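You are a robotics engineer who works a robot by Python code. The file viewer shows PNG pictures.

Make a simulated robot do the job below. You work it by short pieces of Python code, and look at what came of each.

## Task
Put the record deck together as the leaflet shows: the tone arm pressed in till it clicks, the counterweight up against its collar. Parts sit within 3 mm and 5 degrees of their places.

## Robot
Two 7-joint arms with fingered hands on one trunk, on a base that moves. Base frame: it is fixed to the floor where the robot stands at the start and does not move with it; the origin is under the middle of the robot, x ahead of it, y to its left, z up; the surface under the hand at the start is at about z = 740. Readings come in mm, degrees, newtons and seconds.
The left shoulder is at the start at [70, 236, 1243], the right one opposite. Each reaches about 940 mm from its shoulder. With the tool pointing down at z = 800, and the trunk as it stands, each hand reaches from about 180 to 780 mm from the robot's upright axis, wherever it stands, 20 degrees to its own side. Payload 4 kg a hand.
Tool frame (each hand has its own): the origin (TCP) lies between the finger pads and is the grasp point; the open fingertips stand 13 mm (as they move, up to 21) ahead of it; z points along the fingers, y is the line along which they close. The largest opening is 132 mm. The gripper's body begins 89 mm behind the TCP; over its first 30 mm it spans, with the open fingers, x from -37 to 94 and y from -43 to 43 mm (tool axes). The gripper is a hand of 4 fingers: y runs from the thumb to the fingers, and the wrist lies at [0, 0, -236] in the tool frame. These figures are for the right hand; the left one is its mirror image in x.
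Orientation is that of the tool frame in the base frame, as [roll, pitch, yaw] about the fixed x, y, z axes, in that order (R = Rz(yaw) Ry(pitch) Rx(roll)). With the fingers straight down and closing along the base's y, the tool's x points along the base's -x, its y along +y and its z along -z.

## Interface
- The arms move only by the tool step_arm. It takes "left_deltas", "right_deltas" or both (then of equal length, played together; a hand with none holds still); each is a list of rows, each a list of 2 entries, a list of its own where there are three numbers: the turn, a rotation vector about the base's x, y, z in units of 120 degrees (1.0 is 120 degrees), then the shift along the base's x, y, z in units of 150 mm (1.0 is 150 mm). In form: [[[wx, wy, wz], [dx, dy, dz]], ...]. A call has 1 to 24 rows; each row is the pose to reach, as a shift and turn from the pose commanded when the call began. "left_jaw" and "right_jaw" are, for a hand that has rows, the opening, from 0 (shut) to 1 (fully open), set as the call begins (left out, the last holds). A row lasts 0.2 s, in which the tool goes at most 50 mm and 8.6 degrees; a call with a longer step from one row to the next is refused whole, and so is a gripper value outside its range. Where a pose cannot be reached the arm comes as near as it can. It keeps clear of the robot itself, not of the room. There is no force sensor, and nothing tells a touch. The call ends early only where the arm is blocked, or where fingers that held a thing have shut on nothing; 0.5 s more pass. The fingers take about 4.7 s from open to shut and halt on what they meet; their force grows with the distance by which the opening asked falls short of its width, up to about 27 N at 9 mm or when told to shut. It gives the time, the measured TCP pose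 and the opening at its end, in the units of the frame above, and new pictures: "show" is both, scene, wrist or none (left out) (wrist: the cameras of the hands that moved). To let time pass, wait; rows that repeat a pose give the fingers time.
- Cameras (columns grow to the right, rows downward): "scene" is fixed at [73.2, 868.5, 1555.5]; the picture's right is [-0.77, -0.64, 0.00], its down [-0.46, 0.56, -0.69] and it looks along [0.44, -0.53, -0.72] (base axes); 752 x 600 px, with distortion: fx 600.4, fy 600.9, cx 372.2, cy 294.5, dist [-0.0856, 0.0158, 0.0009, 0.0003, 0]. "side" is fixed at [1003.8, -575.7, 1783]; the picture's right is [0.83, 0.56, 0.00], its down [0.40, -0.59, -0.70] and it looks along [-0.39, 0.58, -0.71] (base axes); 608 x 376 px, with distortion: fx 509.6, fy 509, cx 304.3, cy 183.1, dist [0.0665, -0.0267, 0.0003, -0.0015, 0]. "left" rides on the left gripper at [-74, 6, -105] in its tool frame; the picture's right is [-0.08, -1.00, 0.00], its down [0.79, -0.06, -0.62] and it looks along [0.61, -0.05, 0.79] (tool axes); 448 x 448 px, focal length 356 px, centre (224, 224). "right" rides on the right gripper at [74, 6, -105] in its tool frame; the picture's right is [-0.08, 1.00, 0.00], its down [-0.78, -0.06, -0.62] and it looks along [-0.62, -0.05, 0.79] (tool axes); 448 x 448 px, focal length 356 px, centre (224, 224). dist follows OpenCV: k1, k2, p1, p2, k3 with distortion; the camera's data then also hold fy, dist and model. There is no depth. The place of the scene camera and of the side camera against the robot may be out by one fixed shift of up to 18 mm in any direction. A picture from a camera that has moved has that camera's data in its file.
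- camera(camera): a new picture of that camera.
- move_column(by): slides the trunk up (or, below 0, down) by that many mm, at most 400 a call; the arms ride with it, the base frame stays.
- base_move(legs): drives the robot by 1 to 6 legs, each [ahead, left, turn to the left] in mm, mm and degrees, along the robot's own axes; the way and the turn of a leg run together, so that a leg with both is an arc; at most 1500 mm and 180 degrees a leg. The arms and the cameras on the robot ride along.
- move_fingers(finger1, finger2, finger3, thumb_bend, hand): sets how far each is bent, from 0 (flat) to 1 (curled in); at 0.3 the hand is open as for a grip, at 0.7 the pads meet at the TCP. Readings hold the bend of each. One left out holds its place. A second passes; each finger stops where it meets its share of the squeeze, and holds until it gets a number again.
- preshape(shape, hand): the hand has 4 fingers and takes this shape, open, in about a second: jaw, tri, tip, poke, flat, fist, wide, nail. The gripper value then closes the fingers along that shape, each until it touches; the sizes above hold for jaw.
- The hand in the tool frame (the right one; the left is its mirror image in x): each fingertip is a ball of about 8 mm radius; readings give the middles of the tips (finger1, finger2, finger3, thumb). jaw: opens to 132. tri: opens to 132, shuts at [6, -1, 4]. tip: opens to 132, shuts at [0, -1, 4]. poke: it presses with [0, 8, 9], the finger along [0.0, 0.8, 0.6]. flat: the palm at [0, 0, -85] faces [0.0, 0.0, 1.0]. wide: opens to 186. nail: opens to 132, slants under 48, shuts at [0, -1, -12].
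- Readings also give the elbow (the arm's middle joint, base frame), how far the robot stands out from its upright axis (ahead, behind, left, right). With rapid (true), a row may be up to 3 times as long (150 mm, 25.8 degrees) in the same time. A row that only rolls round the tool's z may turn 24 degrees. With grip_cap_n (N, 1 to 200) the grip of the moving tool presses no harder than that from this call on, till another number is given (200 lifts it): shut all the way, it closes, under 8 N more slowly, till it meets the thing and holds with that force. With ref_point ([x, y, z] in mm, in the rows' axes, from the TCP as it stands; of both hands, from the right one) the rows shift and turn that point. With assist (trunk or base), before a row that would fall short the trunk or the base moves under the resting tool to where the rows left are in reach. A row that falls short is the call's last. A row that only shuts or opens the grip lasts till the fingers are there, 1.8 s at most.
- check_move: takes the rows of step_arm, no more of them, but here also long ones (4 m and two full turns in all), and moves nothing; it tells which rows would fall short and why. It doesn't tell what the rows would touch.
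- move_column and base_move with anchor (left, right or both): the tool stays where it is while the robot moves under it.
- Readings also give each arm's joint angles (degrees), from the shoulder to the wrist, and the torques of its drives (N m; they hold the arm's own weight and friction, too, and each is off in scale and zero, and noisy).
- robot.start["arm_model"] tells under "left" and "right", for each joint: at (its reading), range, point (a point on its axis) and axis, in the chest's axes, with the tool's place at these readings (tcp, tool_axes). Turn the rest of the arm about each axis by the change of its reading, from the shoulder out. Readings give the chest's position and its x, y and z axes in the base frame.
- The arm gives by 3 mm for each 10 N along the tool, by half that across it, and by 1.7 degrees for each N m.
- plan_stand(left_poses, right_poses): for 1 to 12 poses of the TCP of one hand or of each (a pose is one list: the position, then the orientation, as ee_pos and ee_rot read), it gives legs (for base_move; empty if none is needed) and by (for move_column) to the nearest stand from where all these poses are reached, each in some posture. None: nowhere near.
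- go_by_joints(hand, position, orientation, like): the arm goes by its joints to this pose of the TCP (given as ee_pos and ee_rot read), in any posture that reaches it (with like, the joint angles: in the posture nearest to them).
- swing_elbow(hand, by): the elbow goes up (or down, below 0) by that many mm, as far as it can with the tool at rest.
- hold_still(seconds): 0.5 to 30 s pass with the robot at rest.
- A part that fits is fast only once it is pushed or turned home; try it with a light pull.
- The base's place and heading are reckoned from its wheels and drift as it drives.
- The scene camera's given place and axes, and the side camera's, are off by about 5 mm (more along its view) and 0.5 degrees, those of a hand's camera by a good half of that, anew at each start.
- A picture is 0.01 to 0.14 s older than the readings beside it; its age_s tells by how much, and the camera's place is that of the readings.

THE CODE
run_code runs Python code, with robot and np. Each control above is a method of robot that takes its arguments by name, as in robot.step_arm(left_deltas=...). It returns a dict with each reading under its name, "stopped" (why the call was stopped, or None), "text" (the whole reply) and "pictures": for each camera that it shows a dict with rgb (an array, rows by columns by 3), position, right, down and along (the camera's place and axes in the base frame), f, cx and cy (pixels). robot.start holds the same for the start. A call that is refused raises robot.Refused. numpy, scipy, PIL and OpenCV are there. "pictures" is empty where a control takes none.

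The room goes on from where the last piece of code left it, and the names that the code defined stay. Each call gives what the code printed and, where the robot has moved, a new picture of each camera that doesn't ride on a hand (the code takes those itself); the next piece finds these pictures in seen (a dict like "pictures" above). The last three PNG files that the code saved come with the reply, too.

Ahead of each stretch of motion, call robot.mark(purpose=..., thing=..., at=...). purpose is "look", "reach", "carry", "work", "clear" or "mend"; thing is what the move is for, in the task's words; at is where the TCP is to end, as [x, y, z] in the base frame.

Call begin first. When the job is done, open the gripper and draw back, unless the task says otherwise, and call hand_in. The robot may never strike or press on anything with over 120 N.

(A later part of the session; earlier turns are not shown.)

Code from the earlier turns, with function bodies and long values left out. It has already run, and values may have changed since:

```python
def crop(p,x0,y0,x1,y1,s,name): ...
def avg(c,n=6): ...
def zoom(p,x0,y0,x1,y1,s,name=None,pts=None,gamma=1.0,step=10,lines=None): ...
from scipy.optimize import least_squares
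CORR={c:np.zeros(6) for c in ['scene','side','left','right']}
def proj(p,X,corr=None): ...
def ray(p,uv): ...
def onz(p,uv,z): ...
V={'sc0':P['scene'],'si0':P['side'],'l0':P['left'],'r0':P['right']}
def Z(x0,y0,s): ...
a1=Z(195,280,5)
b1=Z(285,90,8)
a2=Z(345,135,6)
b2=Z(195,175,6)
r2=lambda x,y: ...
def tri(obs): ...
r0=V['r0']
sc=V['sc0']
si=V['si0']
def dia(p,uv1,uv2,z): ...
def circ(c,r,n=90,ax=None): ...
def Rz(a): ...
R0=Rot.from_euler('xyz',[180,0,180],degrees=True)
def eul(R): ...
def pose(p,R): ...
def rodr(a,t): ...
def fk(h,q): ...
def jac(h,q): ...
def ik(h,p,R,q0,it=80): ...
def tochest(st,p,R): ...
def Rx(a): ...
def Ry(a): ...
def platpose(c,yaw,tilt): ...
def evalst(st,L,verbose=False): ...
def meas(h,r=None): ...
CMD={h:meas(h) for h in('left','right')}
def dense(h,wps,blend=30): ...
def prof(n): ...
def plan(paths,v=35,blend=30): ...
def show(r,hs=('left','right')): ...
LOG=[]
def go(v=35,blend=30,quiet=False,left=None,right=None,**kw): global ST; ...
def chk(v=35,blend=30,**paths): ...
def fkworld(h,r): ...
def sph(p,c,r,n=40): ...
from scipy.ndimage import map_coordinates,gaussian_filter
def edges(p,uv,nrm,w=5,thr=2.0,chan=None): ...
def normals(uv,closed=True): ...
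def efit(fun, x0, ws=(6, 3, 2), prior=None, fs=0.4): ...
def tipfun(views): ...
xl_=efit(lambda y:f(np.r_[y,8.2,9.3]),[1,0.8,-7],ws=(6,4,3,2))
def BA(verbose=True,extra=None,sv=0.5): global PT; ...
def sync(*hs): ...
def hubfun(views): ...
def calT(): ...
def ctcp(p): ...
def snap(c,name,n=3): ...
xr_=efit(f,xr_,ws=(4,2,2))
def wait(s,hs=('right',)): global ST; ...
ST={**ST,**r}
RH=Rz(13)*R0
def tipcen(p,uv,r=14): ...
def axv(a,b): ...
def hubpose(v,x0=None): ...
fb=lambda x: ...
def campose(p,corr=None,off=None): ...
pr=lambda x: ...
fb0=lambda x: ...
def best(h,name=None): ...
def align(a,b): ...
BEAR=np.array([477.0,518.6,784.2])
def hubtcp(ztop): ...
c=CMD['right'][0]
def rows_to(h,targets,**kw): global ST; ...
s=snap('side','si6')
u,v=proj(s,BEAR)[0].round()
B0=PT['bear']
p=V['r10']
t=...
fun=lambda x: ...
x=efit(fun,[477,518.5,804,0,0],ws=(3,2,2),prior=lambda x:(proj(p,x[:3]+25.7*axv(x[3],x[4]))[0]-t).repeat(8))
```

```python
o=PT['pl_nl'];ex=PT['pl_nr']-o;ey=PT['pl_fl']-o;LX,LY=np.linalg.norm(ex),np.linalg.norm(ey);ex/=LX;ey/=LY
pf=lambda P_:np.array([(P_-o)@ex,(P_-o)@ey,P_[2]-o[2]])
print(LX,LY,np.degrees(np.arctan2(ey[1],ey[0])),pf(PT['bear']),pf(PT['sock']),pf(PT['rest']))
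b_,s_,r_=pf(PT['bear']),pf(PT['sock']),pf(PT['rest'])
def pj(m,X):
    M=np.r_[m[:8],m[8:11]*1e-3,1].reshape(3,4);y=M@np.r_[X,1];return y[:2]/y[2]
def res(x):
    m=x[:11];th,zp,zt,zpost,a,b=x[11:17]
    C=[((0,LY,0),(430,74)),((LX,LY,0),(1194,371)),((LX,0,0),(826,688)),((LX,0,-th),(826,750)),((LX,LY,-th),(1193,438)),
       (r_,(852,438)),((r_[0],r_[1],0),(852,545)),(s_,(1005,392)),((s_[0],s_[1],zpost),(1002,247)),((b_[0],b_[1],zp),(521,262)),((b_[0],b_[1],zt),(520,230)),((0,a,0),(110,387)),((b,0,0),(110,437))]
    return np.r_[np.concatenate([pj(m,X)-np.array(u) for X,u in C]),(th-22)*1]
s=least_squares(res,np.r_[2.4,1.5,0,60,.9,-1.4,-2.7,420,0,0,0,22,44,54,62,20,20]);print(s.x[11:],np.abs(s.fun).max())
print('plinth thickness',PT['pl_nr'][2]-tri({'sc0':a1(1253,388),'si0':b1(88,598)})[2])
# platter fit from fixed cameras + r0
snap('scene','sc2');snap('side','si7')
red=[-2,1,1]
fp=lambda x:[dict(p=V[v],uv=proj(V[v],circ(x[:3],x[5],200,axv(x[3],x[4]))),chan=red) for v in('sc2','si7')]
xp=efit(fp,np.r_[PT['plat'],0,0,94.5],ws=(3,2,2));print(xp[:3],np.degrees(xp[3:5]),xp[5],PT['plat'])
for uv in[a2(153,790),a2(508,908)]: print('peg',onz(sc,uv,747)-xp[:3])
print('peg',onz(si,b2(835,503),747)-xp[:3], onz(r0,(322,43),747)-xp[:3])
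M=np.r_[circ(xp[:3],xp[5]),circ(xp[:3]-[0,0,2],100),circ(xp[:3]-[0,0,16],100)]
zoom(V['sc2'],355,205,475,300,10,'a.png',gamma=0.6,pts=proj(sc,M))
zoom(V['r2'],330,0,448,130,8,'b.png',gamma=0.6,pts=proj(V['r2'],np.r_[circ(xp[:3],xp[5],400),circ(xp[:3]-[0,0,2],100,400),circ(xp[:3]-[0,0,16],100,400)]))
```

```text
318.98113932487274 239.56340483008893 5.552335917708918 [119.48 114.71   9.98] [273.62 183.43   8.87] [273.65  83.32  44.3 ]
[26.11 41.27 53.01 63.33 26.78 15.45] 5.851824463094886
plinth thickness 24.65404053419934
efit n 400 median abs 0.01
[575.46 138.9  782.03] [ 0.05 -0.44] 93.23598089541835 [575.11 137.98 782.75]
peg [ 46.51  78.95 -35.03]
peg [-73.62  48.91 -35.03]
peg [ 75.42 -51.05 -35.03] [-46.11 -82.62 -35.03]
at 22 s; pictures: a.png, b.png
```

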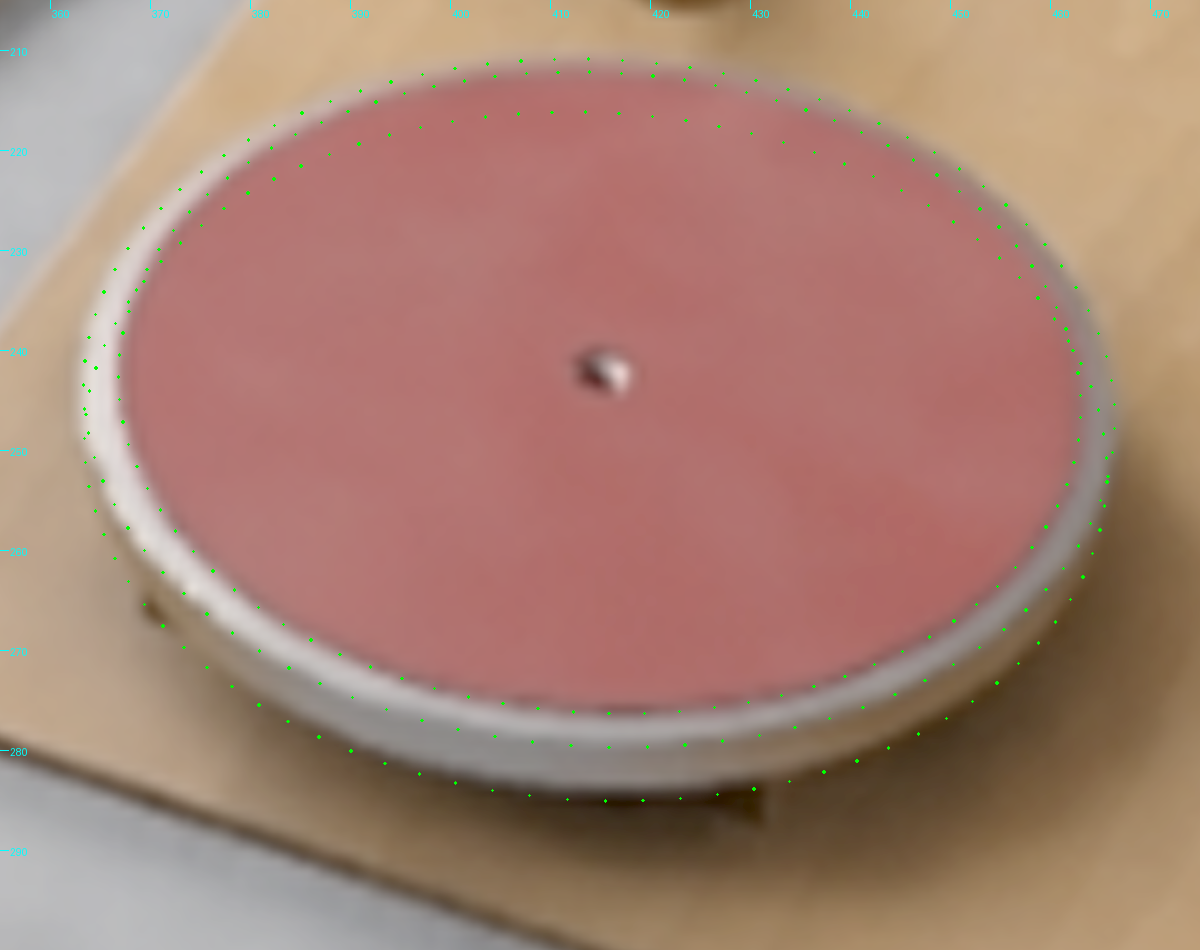

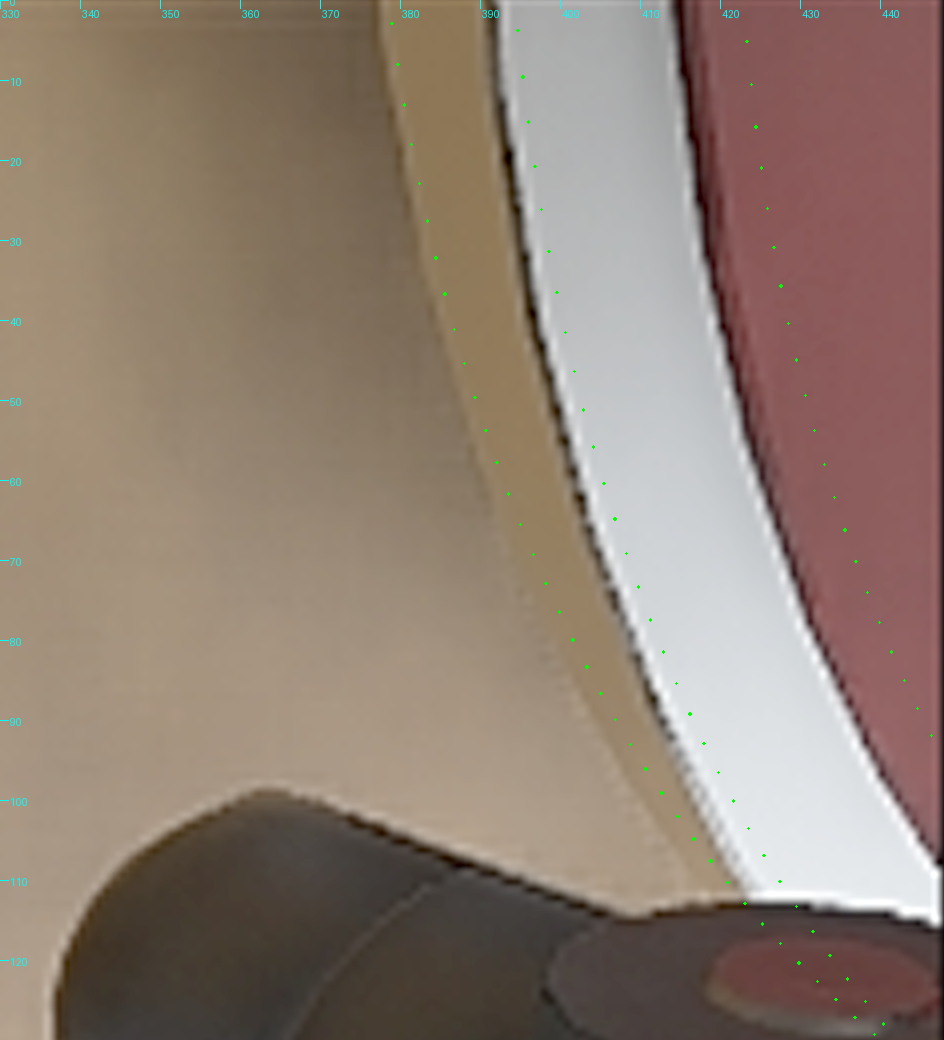

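```python
def ontoolx(v,uv,x):
    p=V[v];tp,tR=p['tcp'];t,d=ray(p,uv);t=tR.inv().apply(t-tp);d=tR.inv().apply(d);return t+d*(x-t[0])/d[0]
for X in(31.5,33):
    print('DIP .46',ontoolx('r1',(1082/2.5,305/2.5),X),'tip 47.2,5')
    print('DIP .60',ontoolx('r3',(60+1220/4,80+168/4),X),'tip 25.3,5')
    print('DIP .63',ontoolx('r4',(862/2.5,305/2.5),X),'PIP',ontoolx('r4',(1112/2.5,450/2.5),X+1),'tip 19.3,5')
print('thumb .46',ontoolx('r1',(110/2.5,552/2.5),10.5),'tip -48.8,3.5')
print('thumb .54',ontoolx('r4',(198/2.5,546/2.5),10.5),'tip -34.8,3')
def rimpose(h,c,axis,tilt,rad,z,yf):
    a=axis if h=='left' else axis-180   # outward direction of this hand
    R=Rz(a-90)*Rx(-tilt)*R0
    ball=np.array([c[0]+rad*np.cos(np.radians(a)),c[1]+rad*np.sin(np.radians(a)),z])
    return ball-R.apply([0,yf,5]),R
st=(60,281,12.9,0)
for tilt in(35,40):
    LL=[(n,h)+rimpose(h,c,ax,tilt,100,z,32) for n,c,ax,z in(('p0',(575,138),95,758),('p1',(477,518),109,835),('p2',(477,518),109,792)) for h in('right','left')]
    evalst(st,LL,True)
```

```text
DIP .46 [ 31.5   57.9  -14.07] tip 47.2,5
DIP .60 [ 31.5   41.64 -11.01] tip 25.3,5
DIP .63 [ 31.5   36.57 -10.05] PIP [ 32.5   47.04 -42.84] tip 19.3,5
DIP .46 [ 33.    56.03 -17.34] tip 47.2,5
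DIP .60 [ 33.    40.36 -14.39] tip 25.3,5
DIP .63 [ 33.    35.48 -13.47] PIP [ 34.    45.52 -45.1 ] tip 19.3,5
thumb .46 [ 10.5  -52.22 -17.73] tip -48.8,3.5
thumb .54 [ 10.5  -41.38 -17.63] tip -34.8,3
p0 right [  73.   73. -105.   96.  -41.   22. -149.] 0.0 margin 23.0 j 7 elbow [ 368. -223. 1196.]
p0 left [-66. 147.  48. 103. -10.   1. -97.] 373.4 margin 0.0 j 1 elbow [ 313.  753. 1350.]
p0 left [  73.    7. -103.   78.  -41.    4. -120.] 0.0 margin 30.0 j 2 elbow [ 392.  609. 1133.]
p1 right [ 38.   9. -35.  96. -84. -35. 172.] 126.8 margin 0.0 j 5 elbow [414.  78. 987.]
p1 left [ -58.  129.   16.  116.   -8.   18. -118.] 0.0 margin 8.0 j 1 elbow [ 214.  828. 1337.]
p1 left [  77.   71.  -99.  114.  -47.   12. -132.] 0.0 margin 30.0 j 4 elbow [ 138.  864. 1208.]
p2 right [ 30.   1. -21.  88. -84. -49. 172.] 129.5 margin 0.0 j 5 elbow [369. 114. 956.]
p2 left [ -66.  133.   14.  112.   -1.   16. -118.] 0.0 margin 0.0 j 1 elbow [ 245.  817. 1316.]
p2 left [  72.   68.  -99.  110.  -43.   10. -136.] 0.0 margin 34.0 j 4 elbow [ 147.  860. 1190.]
p0 right [  72.   74. -106.   93.  -38.   29. -150.] 0.0 margin 22.0 j 7 elbow [ 365. -225. 1195.]
p0 left [-66. 147.  46. 103.  -3.   3. -99.] 368.8 margin 0.0 j 1 elbow [ 313.  753. 1348.]
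p0 left [  71.   10. -103.   79.  -36.    6. -123.] 0.0 margin 33.0 j 2 elbow [ 383.  627. 1124.]
p1 right [ 34.  11. -30.  96. -84. -32. 172.] 110.1 margin 0.0 j 5 elbow [400.  66. 975.]
p1 left [ -59.  127.   13.  114.   -3.   21. -120.] 0.0 margin 7.0 j 1 elbow [ 206.  833. 1330.]
p1 left [  74.   73.  -98.  113.  -43.   16. -135.] 0.0 margin 31.0 j 4 elbow [ 124.  866. 1205.]
p2 right [ 28.   5. -22.  89. -84. -40. 172.] 103.5 margin 0.0 j 5 elbow [365.  90. 951.]
p2 left [ -66.  132.   12.  110.    6.   20. -119.] 10.0 margin 0.0 j 1 elbow [ 239.  822. 1314.]
p2 left [  69.   70.  -99.  108.  -39.   15. -138.] 0.0 margin 34.0 j 7 elbow [ 135.  862. 1188.]
at 22 s; pictures: none, as the robot has not moved
```

```python
PC=np.array([575.5,138.0,782.3]);TILT=38;AX0=95;AX1=109
pl_,Rl_=rimpose('left',PC,AX0,TILT,135,870,30);pr_,Rr_=rimpose('right',PC,AX0,TILT,122,800,30)
print(pl_,eul(Rl_),pr_,eul(Rr_))
q0=np.array(ST['left_joint angles']);q1,e,mg=ik('left',*tochest(st,pl_,Rl_),np.array([73,10,-103,79,-38,5,-120.]));print(q0,q1,e)
C=np.array(ST['chest axes']).T
for t in np.linspace(0,1,9):
    p_,R_,pts,_=fk('left',q0+(q1-q0)*t);print((C@p_+ST['chest position']).round(0),(C@R_)[:,2].round(2),'elbow',(C@pts[3]+ST['chest position']).round(0))
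CMD['right']=(best('right')[0],RH)
chk(right=[([505,385,880],Rz(-22)*R0)])
sv=CMD['right'];
chk(v=120,right=[([505,385,880],Rz(-22)*R0),([550,200,870],Rz(-100)*Rx(-19)*R0),(pr_+[0,0,35],Rz(15)*Rr_),(pr_,Rr_),rimpose('right',PC,AX0,TILT,115,757,30)])
```

```text
[565.53 252.   892.41] [-142.00000000000003, 0.0, -175.0] [584.34  36.95 822.41] [-142.0, 0.0, 4.999999999999995]
[ -28.6  123.1    7.1  118.7  -54.2   13.6 -136.2] [  84.68   17.28 -101.53   93.61  -41.86    8.56 -110.79] 2.6652003758484446e-13
[373. 792. 933.] [ 0. -0. -1.] elbow [ 132.  834. 1397.]
[364. 815. 913.] [ 0.14 -0.13 -0.98] elbow [  63.  858. 1346.]
[378. 791. 876.] [ 0.26 -0.28 -0.93] elbow [  31.  870. 1272.]
[420. 725. 842.] [ 0.34 -0.44 -0.83] elbow [  41.  868. 1193.]
[477. 626. 830.] [ 0.36 -0.59 -0.72] elbow [  90.  855. 1129.]
[528. 511. 842.] [ 0.31 -0.71 -0.63] elbow [ 168.  829. 1095.]
[557. 397. 867.] [ 0.2  -0.77 -0.61] elbow [ 256.  790. 1099.]
[564. 305. 887.] [ 0.1  -0.74 -0.67] elbow [ 336.  737. 1138.]
[565. 251. 891.] [ 0.05 -0.62 -0.79] elbow [ 393.  673. 1205.]
every row is in reach
right fingertips at the last pose, as now bent (base frame): [[500.0, 436.0, 876.0], [522.0, 429.0, 876.0], [543.0, 419.0, 876.0], [486.0, 340.0, 878.0]]
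right hand would fall short: row 9, 10 (row 9: joint 5, 7 at its end (1 is at the shoulder); short by 49.0 mm and 19.0 degrees; another posture of the arm reaches the last pose; with assist the robot looks for a place from which the rows are in reach)
right fingertips at the last pose, as now bent (base frame): [[609.0, 13.0, 748.0], [586.0, 10.0, 748.0], [563.0, 9.0, 749.0], [579.0, 84.0, 808.0]]
at 22 s; pictures: scene, side
```

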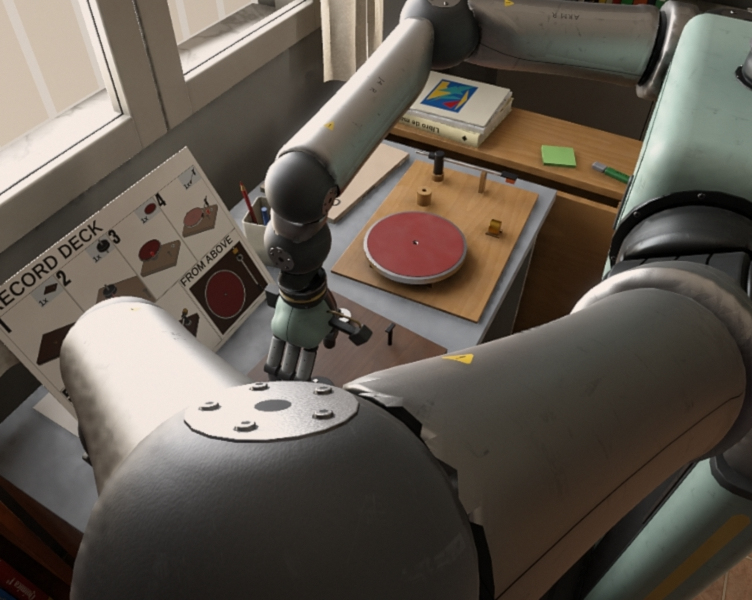

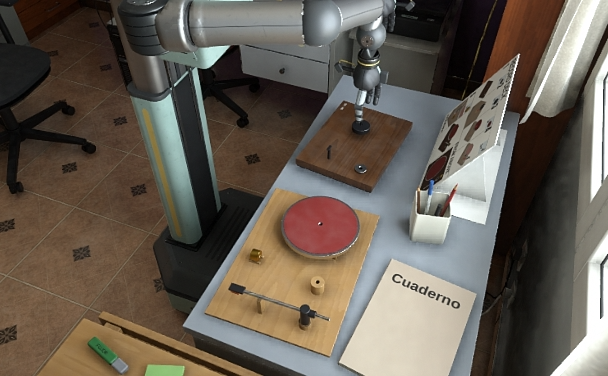

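```python
robot.mark(purpose='reach',thing='platter',at=rimpose('right',PC,AX0,TILT,96,757.5,30)[0].round(0).tolist())
CMD['left']=best('left')
go(v=40,right=[([500,395,885],Rz(-25)*R0)],left=[([395,760,975],None)],left_jaw=0.34,right_jaw=0.58)
p=snap('right','r11')
zoom(p,0,0,448,448,2.5,'a.png',step=20,gamma=0.7,pts=proj(p,circ(PT['sock']+[1,-1,0],17)))
path=[([550,200,875],Rz(-100)*Rx(-19)*R0),(pr_+[0,0,30],Rz(12)*Rr_),(pr_,Rr_)]
chk(v=60,right=path+[rimpose('right',PC,AX0,TILT,115,757,30)])
```

```text
t 24.2 stopped: None
left pos [392.4, 759.4, 974.1] cmd [395. 760. 975.] rot [-179.9, -0.1, -167.1] w 46.8 
 tips [[-22.9, 29.4, 5.0], [0.2, 28.1, 4.8], [23.4, 29.2, 4.3], [0.0, -34.4, 5.0]] bend [0.57, 0.57, 0.57, 0.54] 
 q [-26.9, 127.8, 13.0, 121.1, -56.3, 18.8, -129.7] tq [10.87, 10.44, 6.03, -2.86, 0.1, -0.14, -0.05]
right pos [500.3, 395.1, 888.1] cmd [500. 395. 885.] rot [-179.8, 0.1, 155.1] w 77.5 
 tips [[23.0, 46.3, 5.5], [-0.2, 46.5, 4.8], [-23.5, 46.0, 5.6], [-0.2, -48.5, 3.3]] bend [0.47, 0.47, 0.47, 0.47] 
 q [102.0, 6.9, -111.6, 102.2, -68.1, 7.4, 132.3] tq [15.56, -0.14, 9.32, -0.48, 0.24, -0.16, -0.06]
r11 tcp by camera [499.08 395.37 885.92] [-179.76    0.18  155.15]
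right hand would fall short: row 11, 12, 13, 14, 15, 16, 17, 18, 19 (row 11: joint 5, 7 at its end (1 is at the shoulder); short by 16.0 mm and 7.0 degrees; another posture of the arm reaches the last pose; with assist the robot looks for a place from which the rows are in reach)
right fingertips at the last pose, as now bent (base frame): [[609.0, 13.0, 748.0], [586.0, 10.0, 748.0], [563.0, 9.0, 749.0], [579.0, 84.0, 808.0]]
at 24 s; pictures: scene, side, a.png
```

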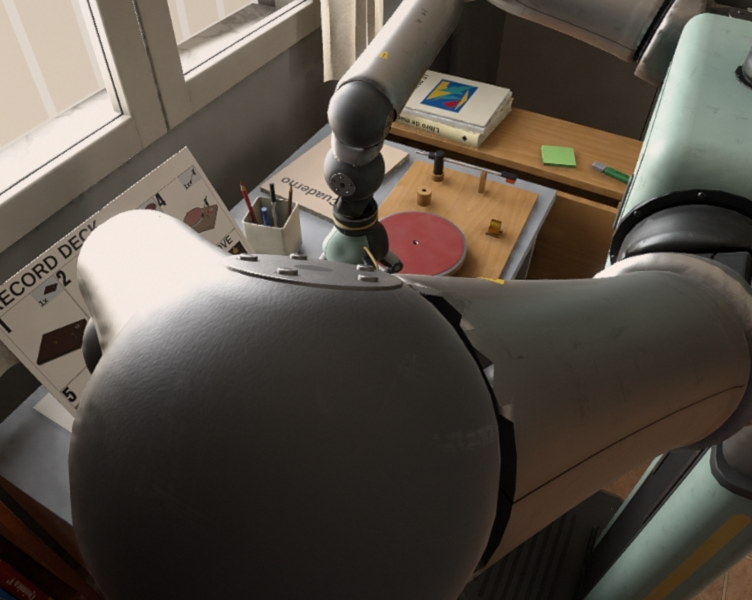

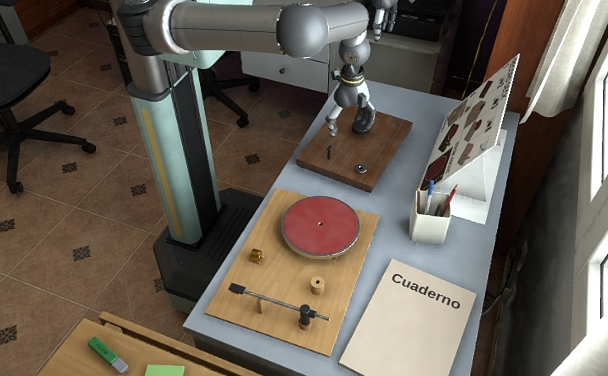

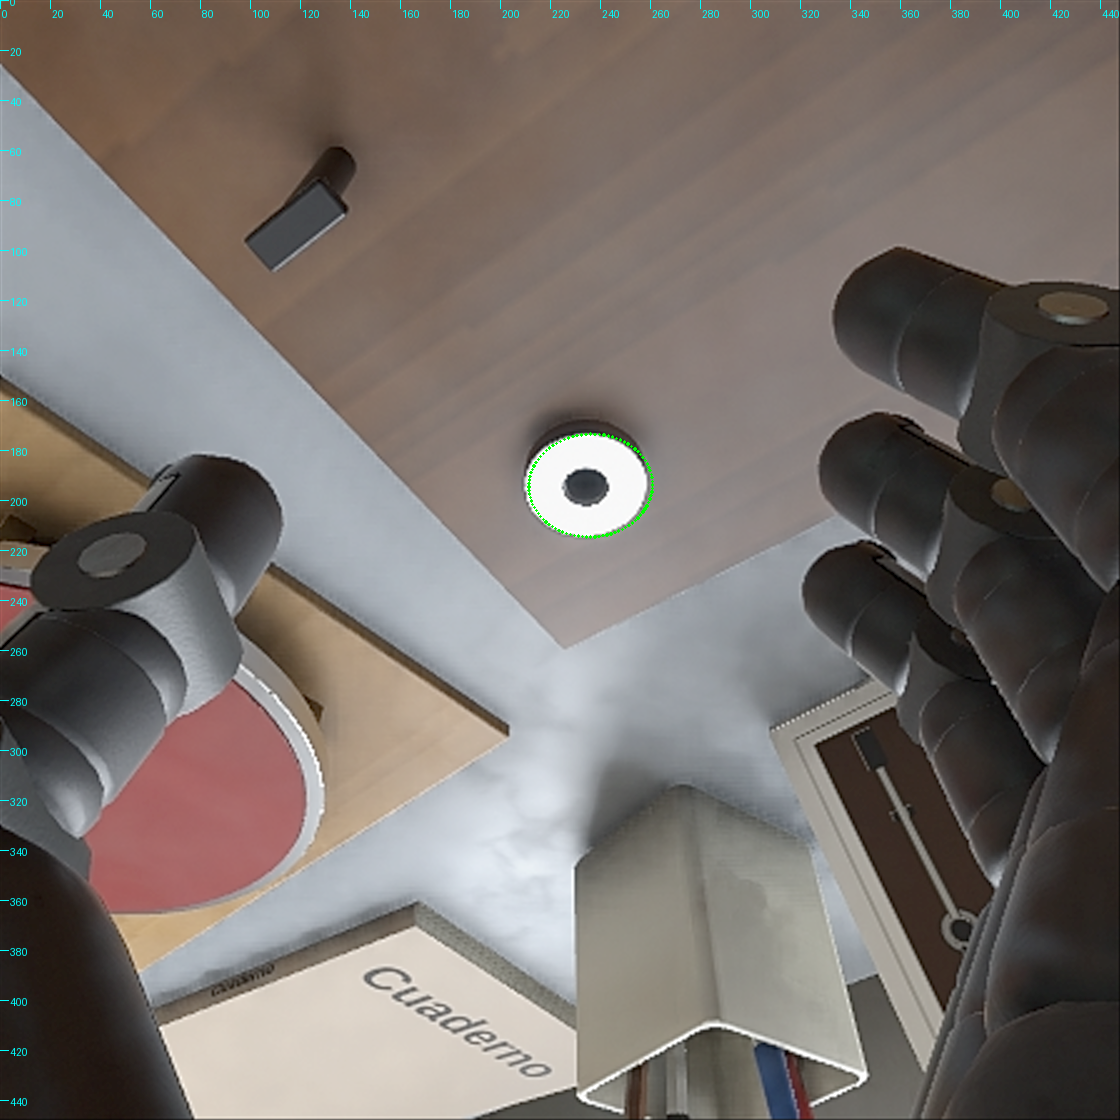

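```python
def simj(h,p,R,seed):
    q0=np.array(ST[h+'_joint angles']);q1,e,mg=ik(h,*tochest(st,p,R),np.array(seed,float));print(q0,q1,round(e,2))
    C=np.array(ST['chest axes']).T
    for t in np.linspace(0,1,9):
        p_,R_,pts,_=fk(h,q0+(q1-q0)*t);print((C@p_+ST['chest position']).round(0),(C@R_)[:,2].round(2),'elbow',(C@pts[3]+ST['chest position']).round(0))
    return q1
pr1=pr_+[0,0,45];pl1=np.array([563,262,965.])
qr=simj('right',pr1,Rr_,[73,73,-105,96,-41,22,-149])
ql=simj('left',pl1,Rl_,[73,10,-103,79,-38,5,-120.])
```

```text
[ 102.     6.9 -111.6  102.2  -68.1    7.4  132.3] [  80.26   80.77 -100.42   99.94  -52.52   28.79 -149.65] 0.0
[497. 393. 890.] [ 0. -0. -1.] elbow [ 522.  129. 1305.]
[516. 366. 888.] [-0.1   0.07 -0.99] elbow [ 530.   74. 1288.]
[534. 335. 884.] [-0.17  0.16 -0.97] elbow [ 529.   19. 1271.]
[551. 299. 880.] [-0.22  0.25 -0.94] elbow [ 518.  -35. 1255.]
[566. 257. 876.] [-0.24  0.34 -0.91] elbow [ 498.  -88. 1241.]
[578. 209. 872.] [-0.23  0.43 -0.87] elbow [ 470. -136. 1230.]
[586. 156. 868.] [-0.19  0.51 -0.84] elbow [ 433. -179. 1223.]
[588.  98. 866.] [-0.13  0.57 -0.81] elbow [ 390. -216. 1221.]
[584.  35. 867.] [-0.06  0.61 -0.79] elbow [ 342. -246. 1224.]
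[ -26.9  127.8   13.   121.1  -56.3   18.8 -129.7] [  94.13   19.9  -101.3    99.22  -42.76   13.4  -103.47] 0.0
[391. 757. 978.] [ 0. -0. -1.] elbow [ 142.  816. 1425.]
[386. 790. 970.] [ 0.16 -0.13 -0.98] elbow [  67.  846. 1377.]
[400. 777. 943.] [ 0.3  -0.29 -0.91] elbow [  29.  864. 1302.]
[442. 720. 917.] [ 0.39 -0.46 -0.8 ] elbow [  37.  870. 1222.]
[498. 627. 911.] [ 0.41 -0.62 -0.67] elbow [  88.  862. 1158.]
[545. 514. 928.] [ 0.34 -0.74 -0.58] elbow [ 168.  841. 1127.]
[568. 400. 954.] [ 0.21 -0.8  -0.56] elbow [ 258.  804. 1138.]
[567. 309. 969.] [ 0.09 -0.76 -0.64] elbow [ 337.  752. 1187.]
[563. 260. 964.] [ 0.05 -0.62 -0.79] elbow [ 388.  686. 1262.]
at 24 s; pictures: none, as the robot has not moved
```

```python
def gj(h,p,R,q):
    global ST
    r=robot.go_by_joints(hand=h,position=list(map(float,p)),orientation=eul(R),like=list(map(float,q)));ST={**ST,**r};LOG.append(ST)
    CMD[h]=(np.array(p,float),R) if not r['stopped'] else meas(h);show(ST,[h]);return r
robot.mark(purpose='reach',thing='platter',at=rimpose('right',PC,AX0,TILT,96,757.5,30)[0].round(0).tolist())
r=gj('right',pr1,Rr_,qr)
p=snap('right','r12')
if not r['stopped']:
    robot.mark(purpose='reach',thing='platter',at=rimpose('left',PC,AX0,TILT,96,757.5,30)[0].round(0).tolist())
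    r=gj('left',pl1,Rl_,ql)
q=snap('left','l3')
zoom(p,0,0,448,448,2.2,'a.png',step=20,gamma=0.7,pts=proj(p,circ(PC,94)))
zoom(q,0,0,448,448,2.2,'b.png',step=20,gamma=0.7,pts=proj(q,circ(PC,94)))
print(ST['trunk travel left (down, up)'],ST['robot x, y, heading'])
```

```text
t 30.8 stopped: None
right pos [585.1, 36.8, 867.7] cmd [584.3  36.9 867.4] rot [-141.9, 0.0, 4.9] w 77.5 
 tips [[23.0, 46.3, 5.5], [-0.2, 46.5, 4.8], [-23.5, 46.0, 5.6], [-0.2, -48.5, 3.3]] bend [0.47, 0.47, 0.47, 0.47] 
 q [80.8, 81.3, -100.7, 100.8, -52.1, 28.6, -149.2] tq [7.91, 2.46, 10.39, 1.37, 1.15, 0.18, 0.12]
r12 tcp by camera [583.12  37.33 866.74] [-141.96    0.01    4.91]
t 36.1 stopped: None
left pos [563.7, 261.3, 965.5] cmd [563. 262. 965.] rot [-141.7, -0.1, -175.1] w 44.3 
 tips [[-22.6, 29.9, 4.6], [0.3, 30.2, 4.8], [22.8, 30.2, 4.7], [0.5, -31.4, 4.3]] bend [0.56, 0.56, 0.56, 0.57] 
 q [94.7, 20.5, -100.4, 100.2, -43.4, 13.4, -103.0] tq [19.58, -0.33, 9.34, -0.87, 1.3, 0.05, -0.14]
l3 tcp by camera [564.5  261.86 967.68] [-141.78   -0.16 -174.93]
[-722.0, 218.0] [64.6, 280.9, 12.7]
at 36 s; pictures: scene, side, a.png, b.png
```

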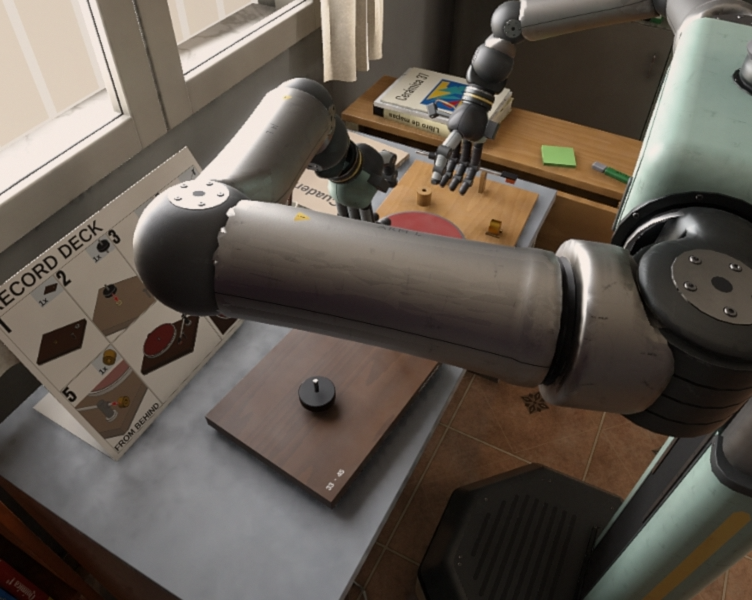

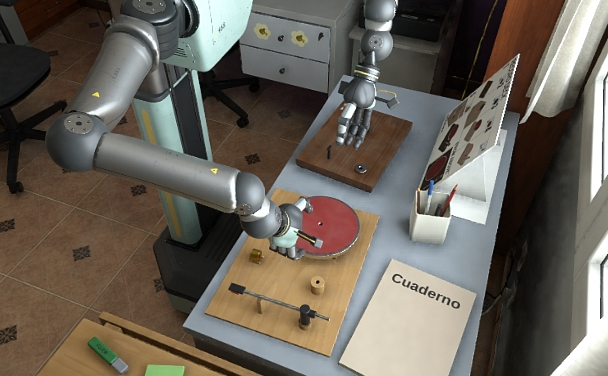

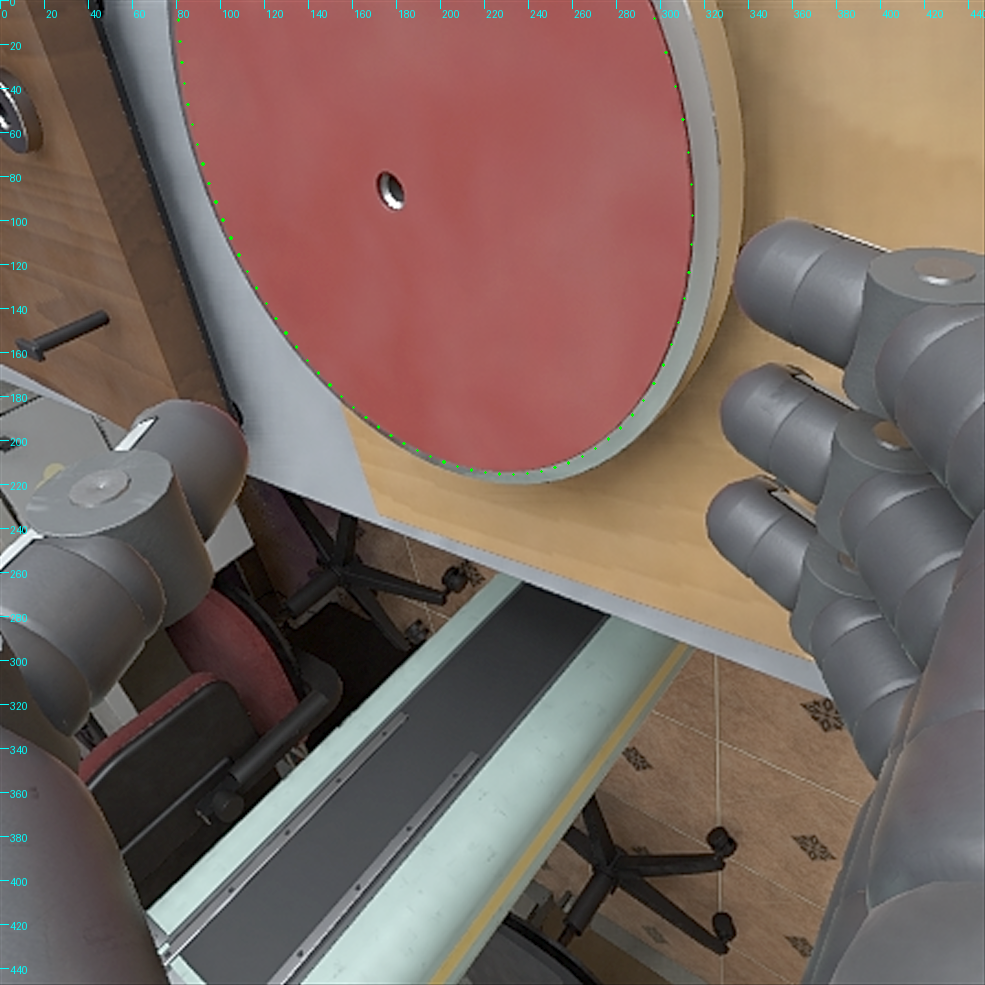

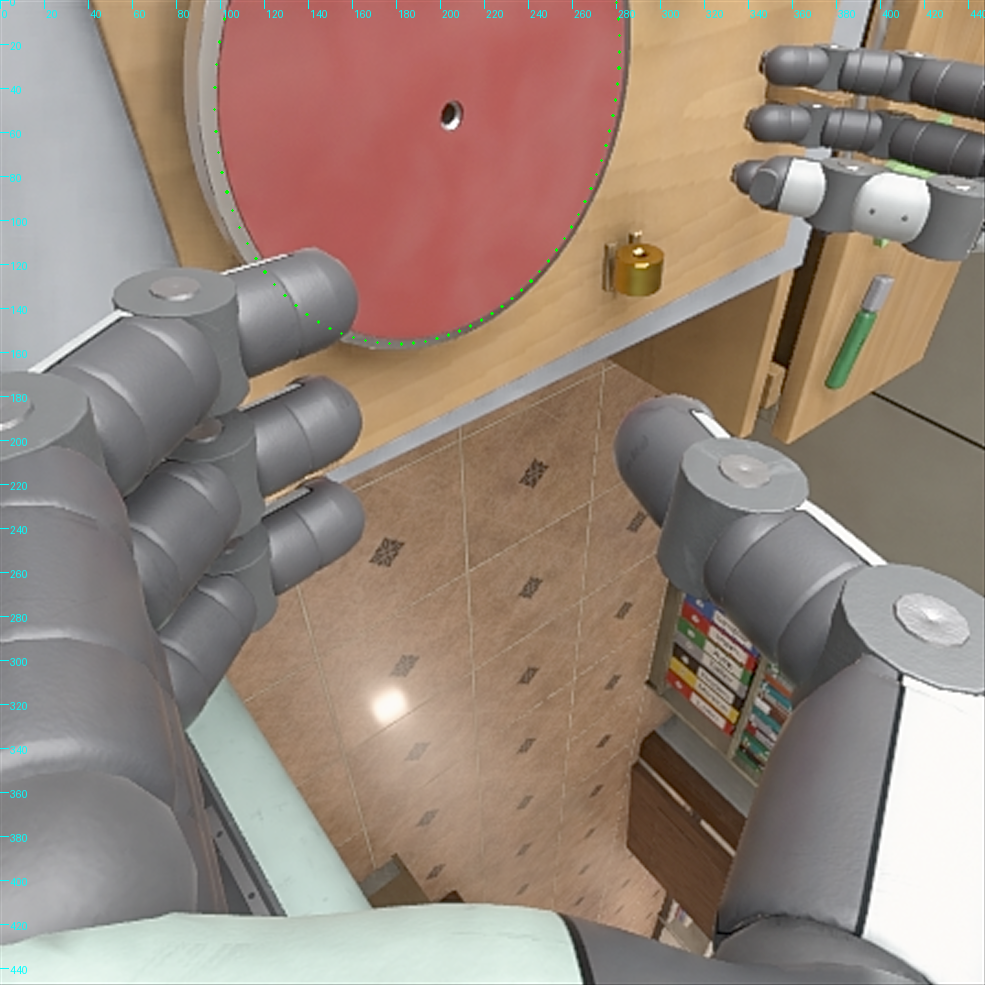

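```python
calT()
for k,p in V.items():
    if 'tcp' in p: p['tcp']=ctcp(p)
f=tipfun([('r0',74,-75.6),('r1',47.2,-48.9),('r2',47.2,-48.9),('r12',46.4,-48.3),('r11',46.4,-48.3)])
xr_=efit(f,xr_,ws=(4,2,2));print(xr_)
fl=tipfun([('l0',74,-75.6),('l3',30.1,-31.6),('l3',30.1,-31.6)])
xl2=efit(fl,np.r_[xl_,8.2,9.3],ws=(5,3,2,2));print(xl2,CORR)
zoom(V['l3'],0,60,448,320,3,'c.png',step=20,gamma=0.8,pts=np.concatenate([c['uv'] for c in fl(xl2)[4:8]]))
zoom(V['r12'],0,60,448,320,3,'b.png',step=20,gamma=0.8,pts=np.concatenate([c['uv'] for c in f(xr_)[12:16]]))
zoom(V['r12'],270,0,360,200,6,'a.png',gamma=0.8)
```

```text
left [[  0.85  -6.73 127.78]
 [ -0.98  -4.53 128.77]
 [  1.1   -7.8  128.14]
 [ -0.17  -7.36 129.84]]
right [[ -0.13  -7.56 129.71]
 [  1.01  -7.08 130.05]
 [ -0.49  -6.46 130.26]
 [ -1.17  -6.31 127.87]
 [  1.06  -5.37 130.16]
 [  2.    -5.51 129.51]
 [ -0.29  -6.19 129.19]
 [  0.24  -5.15 130.26]
 [  0.55  -8.51 129.48]
 [ -0.43  -7.4  131.7 ]
 [ -0.44  -6.54 129.18]
 [  0.48  -4.74 129.03]
 [ -0.06  -7.81 127.89]]
efit n 538 median abs 0.42
[ 1.91 -0.54  4.91  7.88  8.85]
efit n 326 median abs 0.44
[ 1.43  1.41 -8.06  7.71  8.64] {'scene': array([-0.9 , -7.28,  4.53, -0.03, -0.35, -0.09]), 'side': array([ 6.66, -1.15, -2.64, -0.3 , -0.14,  0.04]), 'left': array([ 1.79,  0.82, -7.45,  0.06, -0.16,  0.09]), 'right': array([ 1.59, -0.95,  4.63, -0.31, -0.1 ,  0.  ])}
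at 36 s; pictures: c.png, b.png, a.png
```

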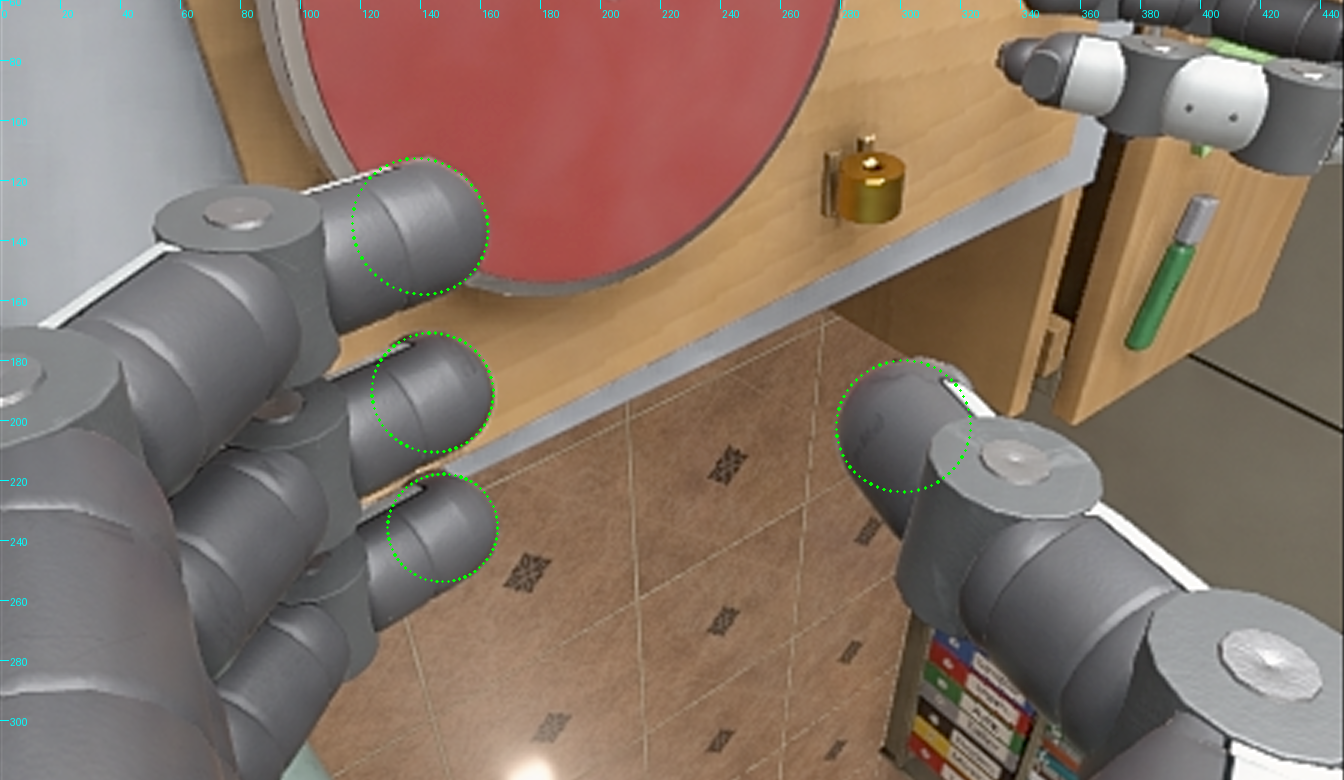

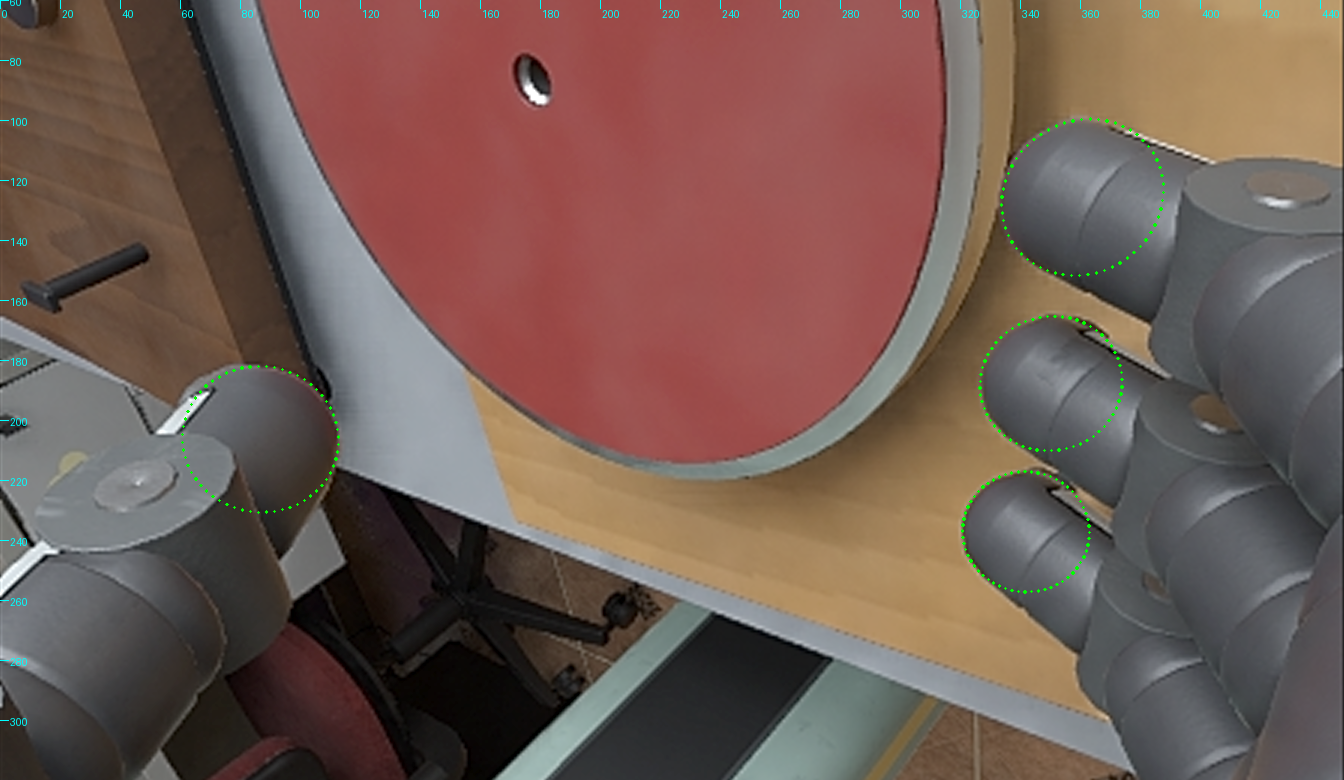

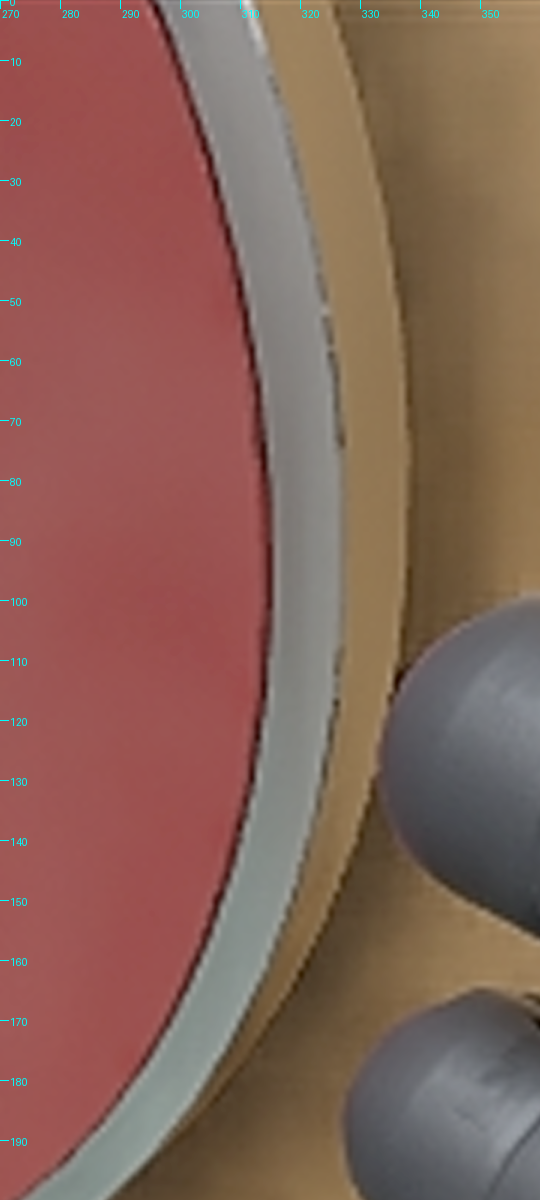

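```python
CORR['right'][:3]=xr_[:3];CORR['left'][:3]=xl2[:3]
def isred(p,uv):
    c=np.stack([map_coordinates(p['rgb'][...,k].astype(float),[uv[:,1],uv[:,0]],order=1,mode='nearest') for k in range(3)],-1)
    return (c[:,0]>1.35*c[:,1])&(np.abs(c[:,1]-c[:,2])<0.25*c[:,1]+5)
def platfit(vs,c0,r=94,tilt=False,ws=(8,4,2,2),freer=False):
    def fun(x):
        return [dict(p=V[v],uv=proj(V[v],circ(x[:3],x[5],360,axv(x[3],x[4]))),chan=red,mask=lambda uv,n,v=v:isred(V[v],uv-n*(9 if v[0]!='s' else 3))) for v in vs]
    return efit(fun,np.r_[c0,0,0,r],ws=ws,prior=lambda x:np.r_[x[3:5]*(0 if tilt else 1e3),(x[5]-r)*(0 if freer else 10)].repeat(400))
for v in('r0','r11','r12','l3'): print(v,platfit([v],PC))
x=platfit(['r12'],PC);p=V['r12']
def rimz(p,c,uv,R=100):
    t,d=ray(p,uv);from scipy.optimize import brentq
    return brentq(lambda z:np.linalg.norm((t+d*(z-t[2])/d[2]-c)[:2])-R,750,790)
print('rim top/bottom',rimz(p,x[:3],(327.6,86)),rimz(p,x[:3],(338.2,80)))
robot.mark(purpose='reach',thing='platter',at=rimpose('right',PC,AX0,TILT,96,757.5,30)[0].round(0).tolist())
go(v=30,right=[rimpose('right',PC,AX0,TILT,116,772,30)],left=[rimpose('left',PC,AX0,TILT,116,772,30)],right_jaw=0.34,left_jaw=0.34)
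p=snap('right','r13');q=snap('left','l4')
for h,v in(('right','r13'),('left','l4')):
    x=platfit([v],PC);print(v,x,'rel tcp',x[:3]-V[v]['tcp'][0],'cmd-based',x[:3]-V[v]['tcp'][0]+CMD[h][0])
    zoom(V[v],0,0,448,448,2.2,v+'.png',step=20,gamma=0.7,pts=proj(V[v],circ(x[:3],94)))
```

```text
efit n 1362 median abs 0.0
r0 [576.62 139.12 779.55  -0.     0.    94.  ]
efit n 1337 median abs 0.0
r11 [576.8  136.1  780.88  -0.     0.    94.  ]
efit n 1437 median abs 0.0
r12 [577.82 137.16 784.05   0.    -0.    94.  ]
efit n 1397 median abs 0.0
l3 [578.29 138.33 783.78   0.    -0.    94.  ]
efit n 1437 median abs 0.0
rim top/bottom 783.1483283949359 771.6592946325497
t 39.1 stopped: None
left pos [566.6, 233.3, 794.2] cmd [567.2 233.1 794.4] rot [-141.9, -0.2, -175.0] w 44.3 
 tips [[-22.6, 29.9, 4.6], [0.3, 30.2, 4.8], [22.8, 30.2, 4.7], [0.5, -31.4, 4.3]] bend [0.56, 0.56, 0.56, 0.57] 
 q [78.4, 11.8, -109.4, 84.9, -32.9, 7.3, -115.6] tq [19.76, -1.85, 8.78, 0.38, 1.25, 0.29, -0.15]
right pos [583.3, 42.3, 795.0] cmd [583.8  42.9 794.4] rot [-141.9, 0.0, 4.9] w 45.0 
 tips [[23.5, 29.9, 3.8], [0.0, 31.4, 4.4], [-23.1, 29.9, 5.5], [0.1, -31.9, 4.1]] bend [0.57, 0.56, 0.57, 0.56] 
 q [70.0, 76.6, -99.8, 95.4, -43.7, 26.8, -151.4] tq [9.0, 5.31, 10.5, 0.79, 0.97, 0.15, -0.03]
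r13 tcp by camera [583.15  42.03 794.67] [-141.87    0.      4.91]
l4 tcp by camera [566.14 232.82 794.79] [-141.83   -0.19 -175.  ]
efit n 1375 median abs 0.0
r13 [579.9  134.61 784.43  -0.    -0.    94.  ] rel tcp [ -3.25  92.58 -10.24] cmd-based [580.57 135.51 784.17]
efit n 1390 median abs 0.0
l4 [579.54 138.49 784.01  -0.     0.    94.  ] rel tcp [ 13.4  -94.33 -10.79] cmd-based [580.58 138.74 783.62]
at 39 s; pictures: scene, side, r13.png, l4.png
```

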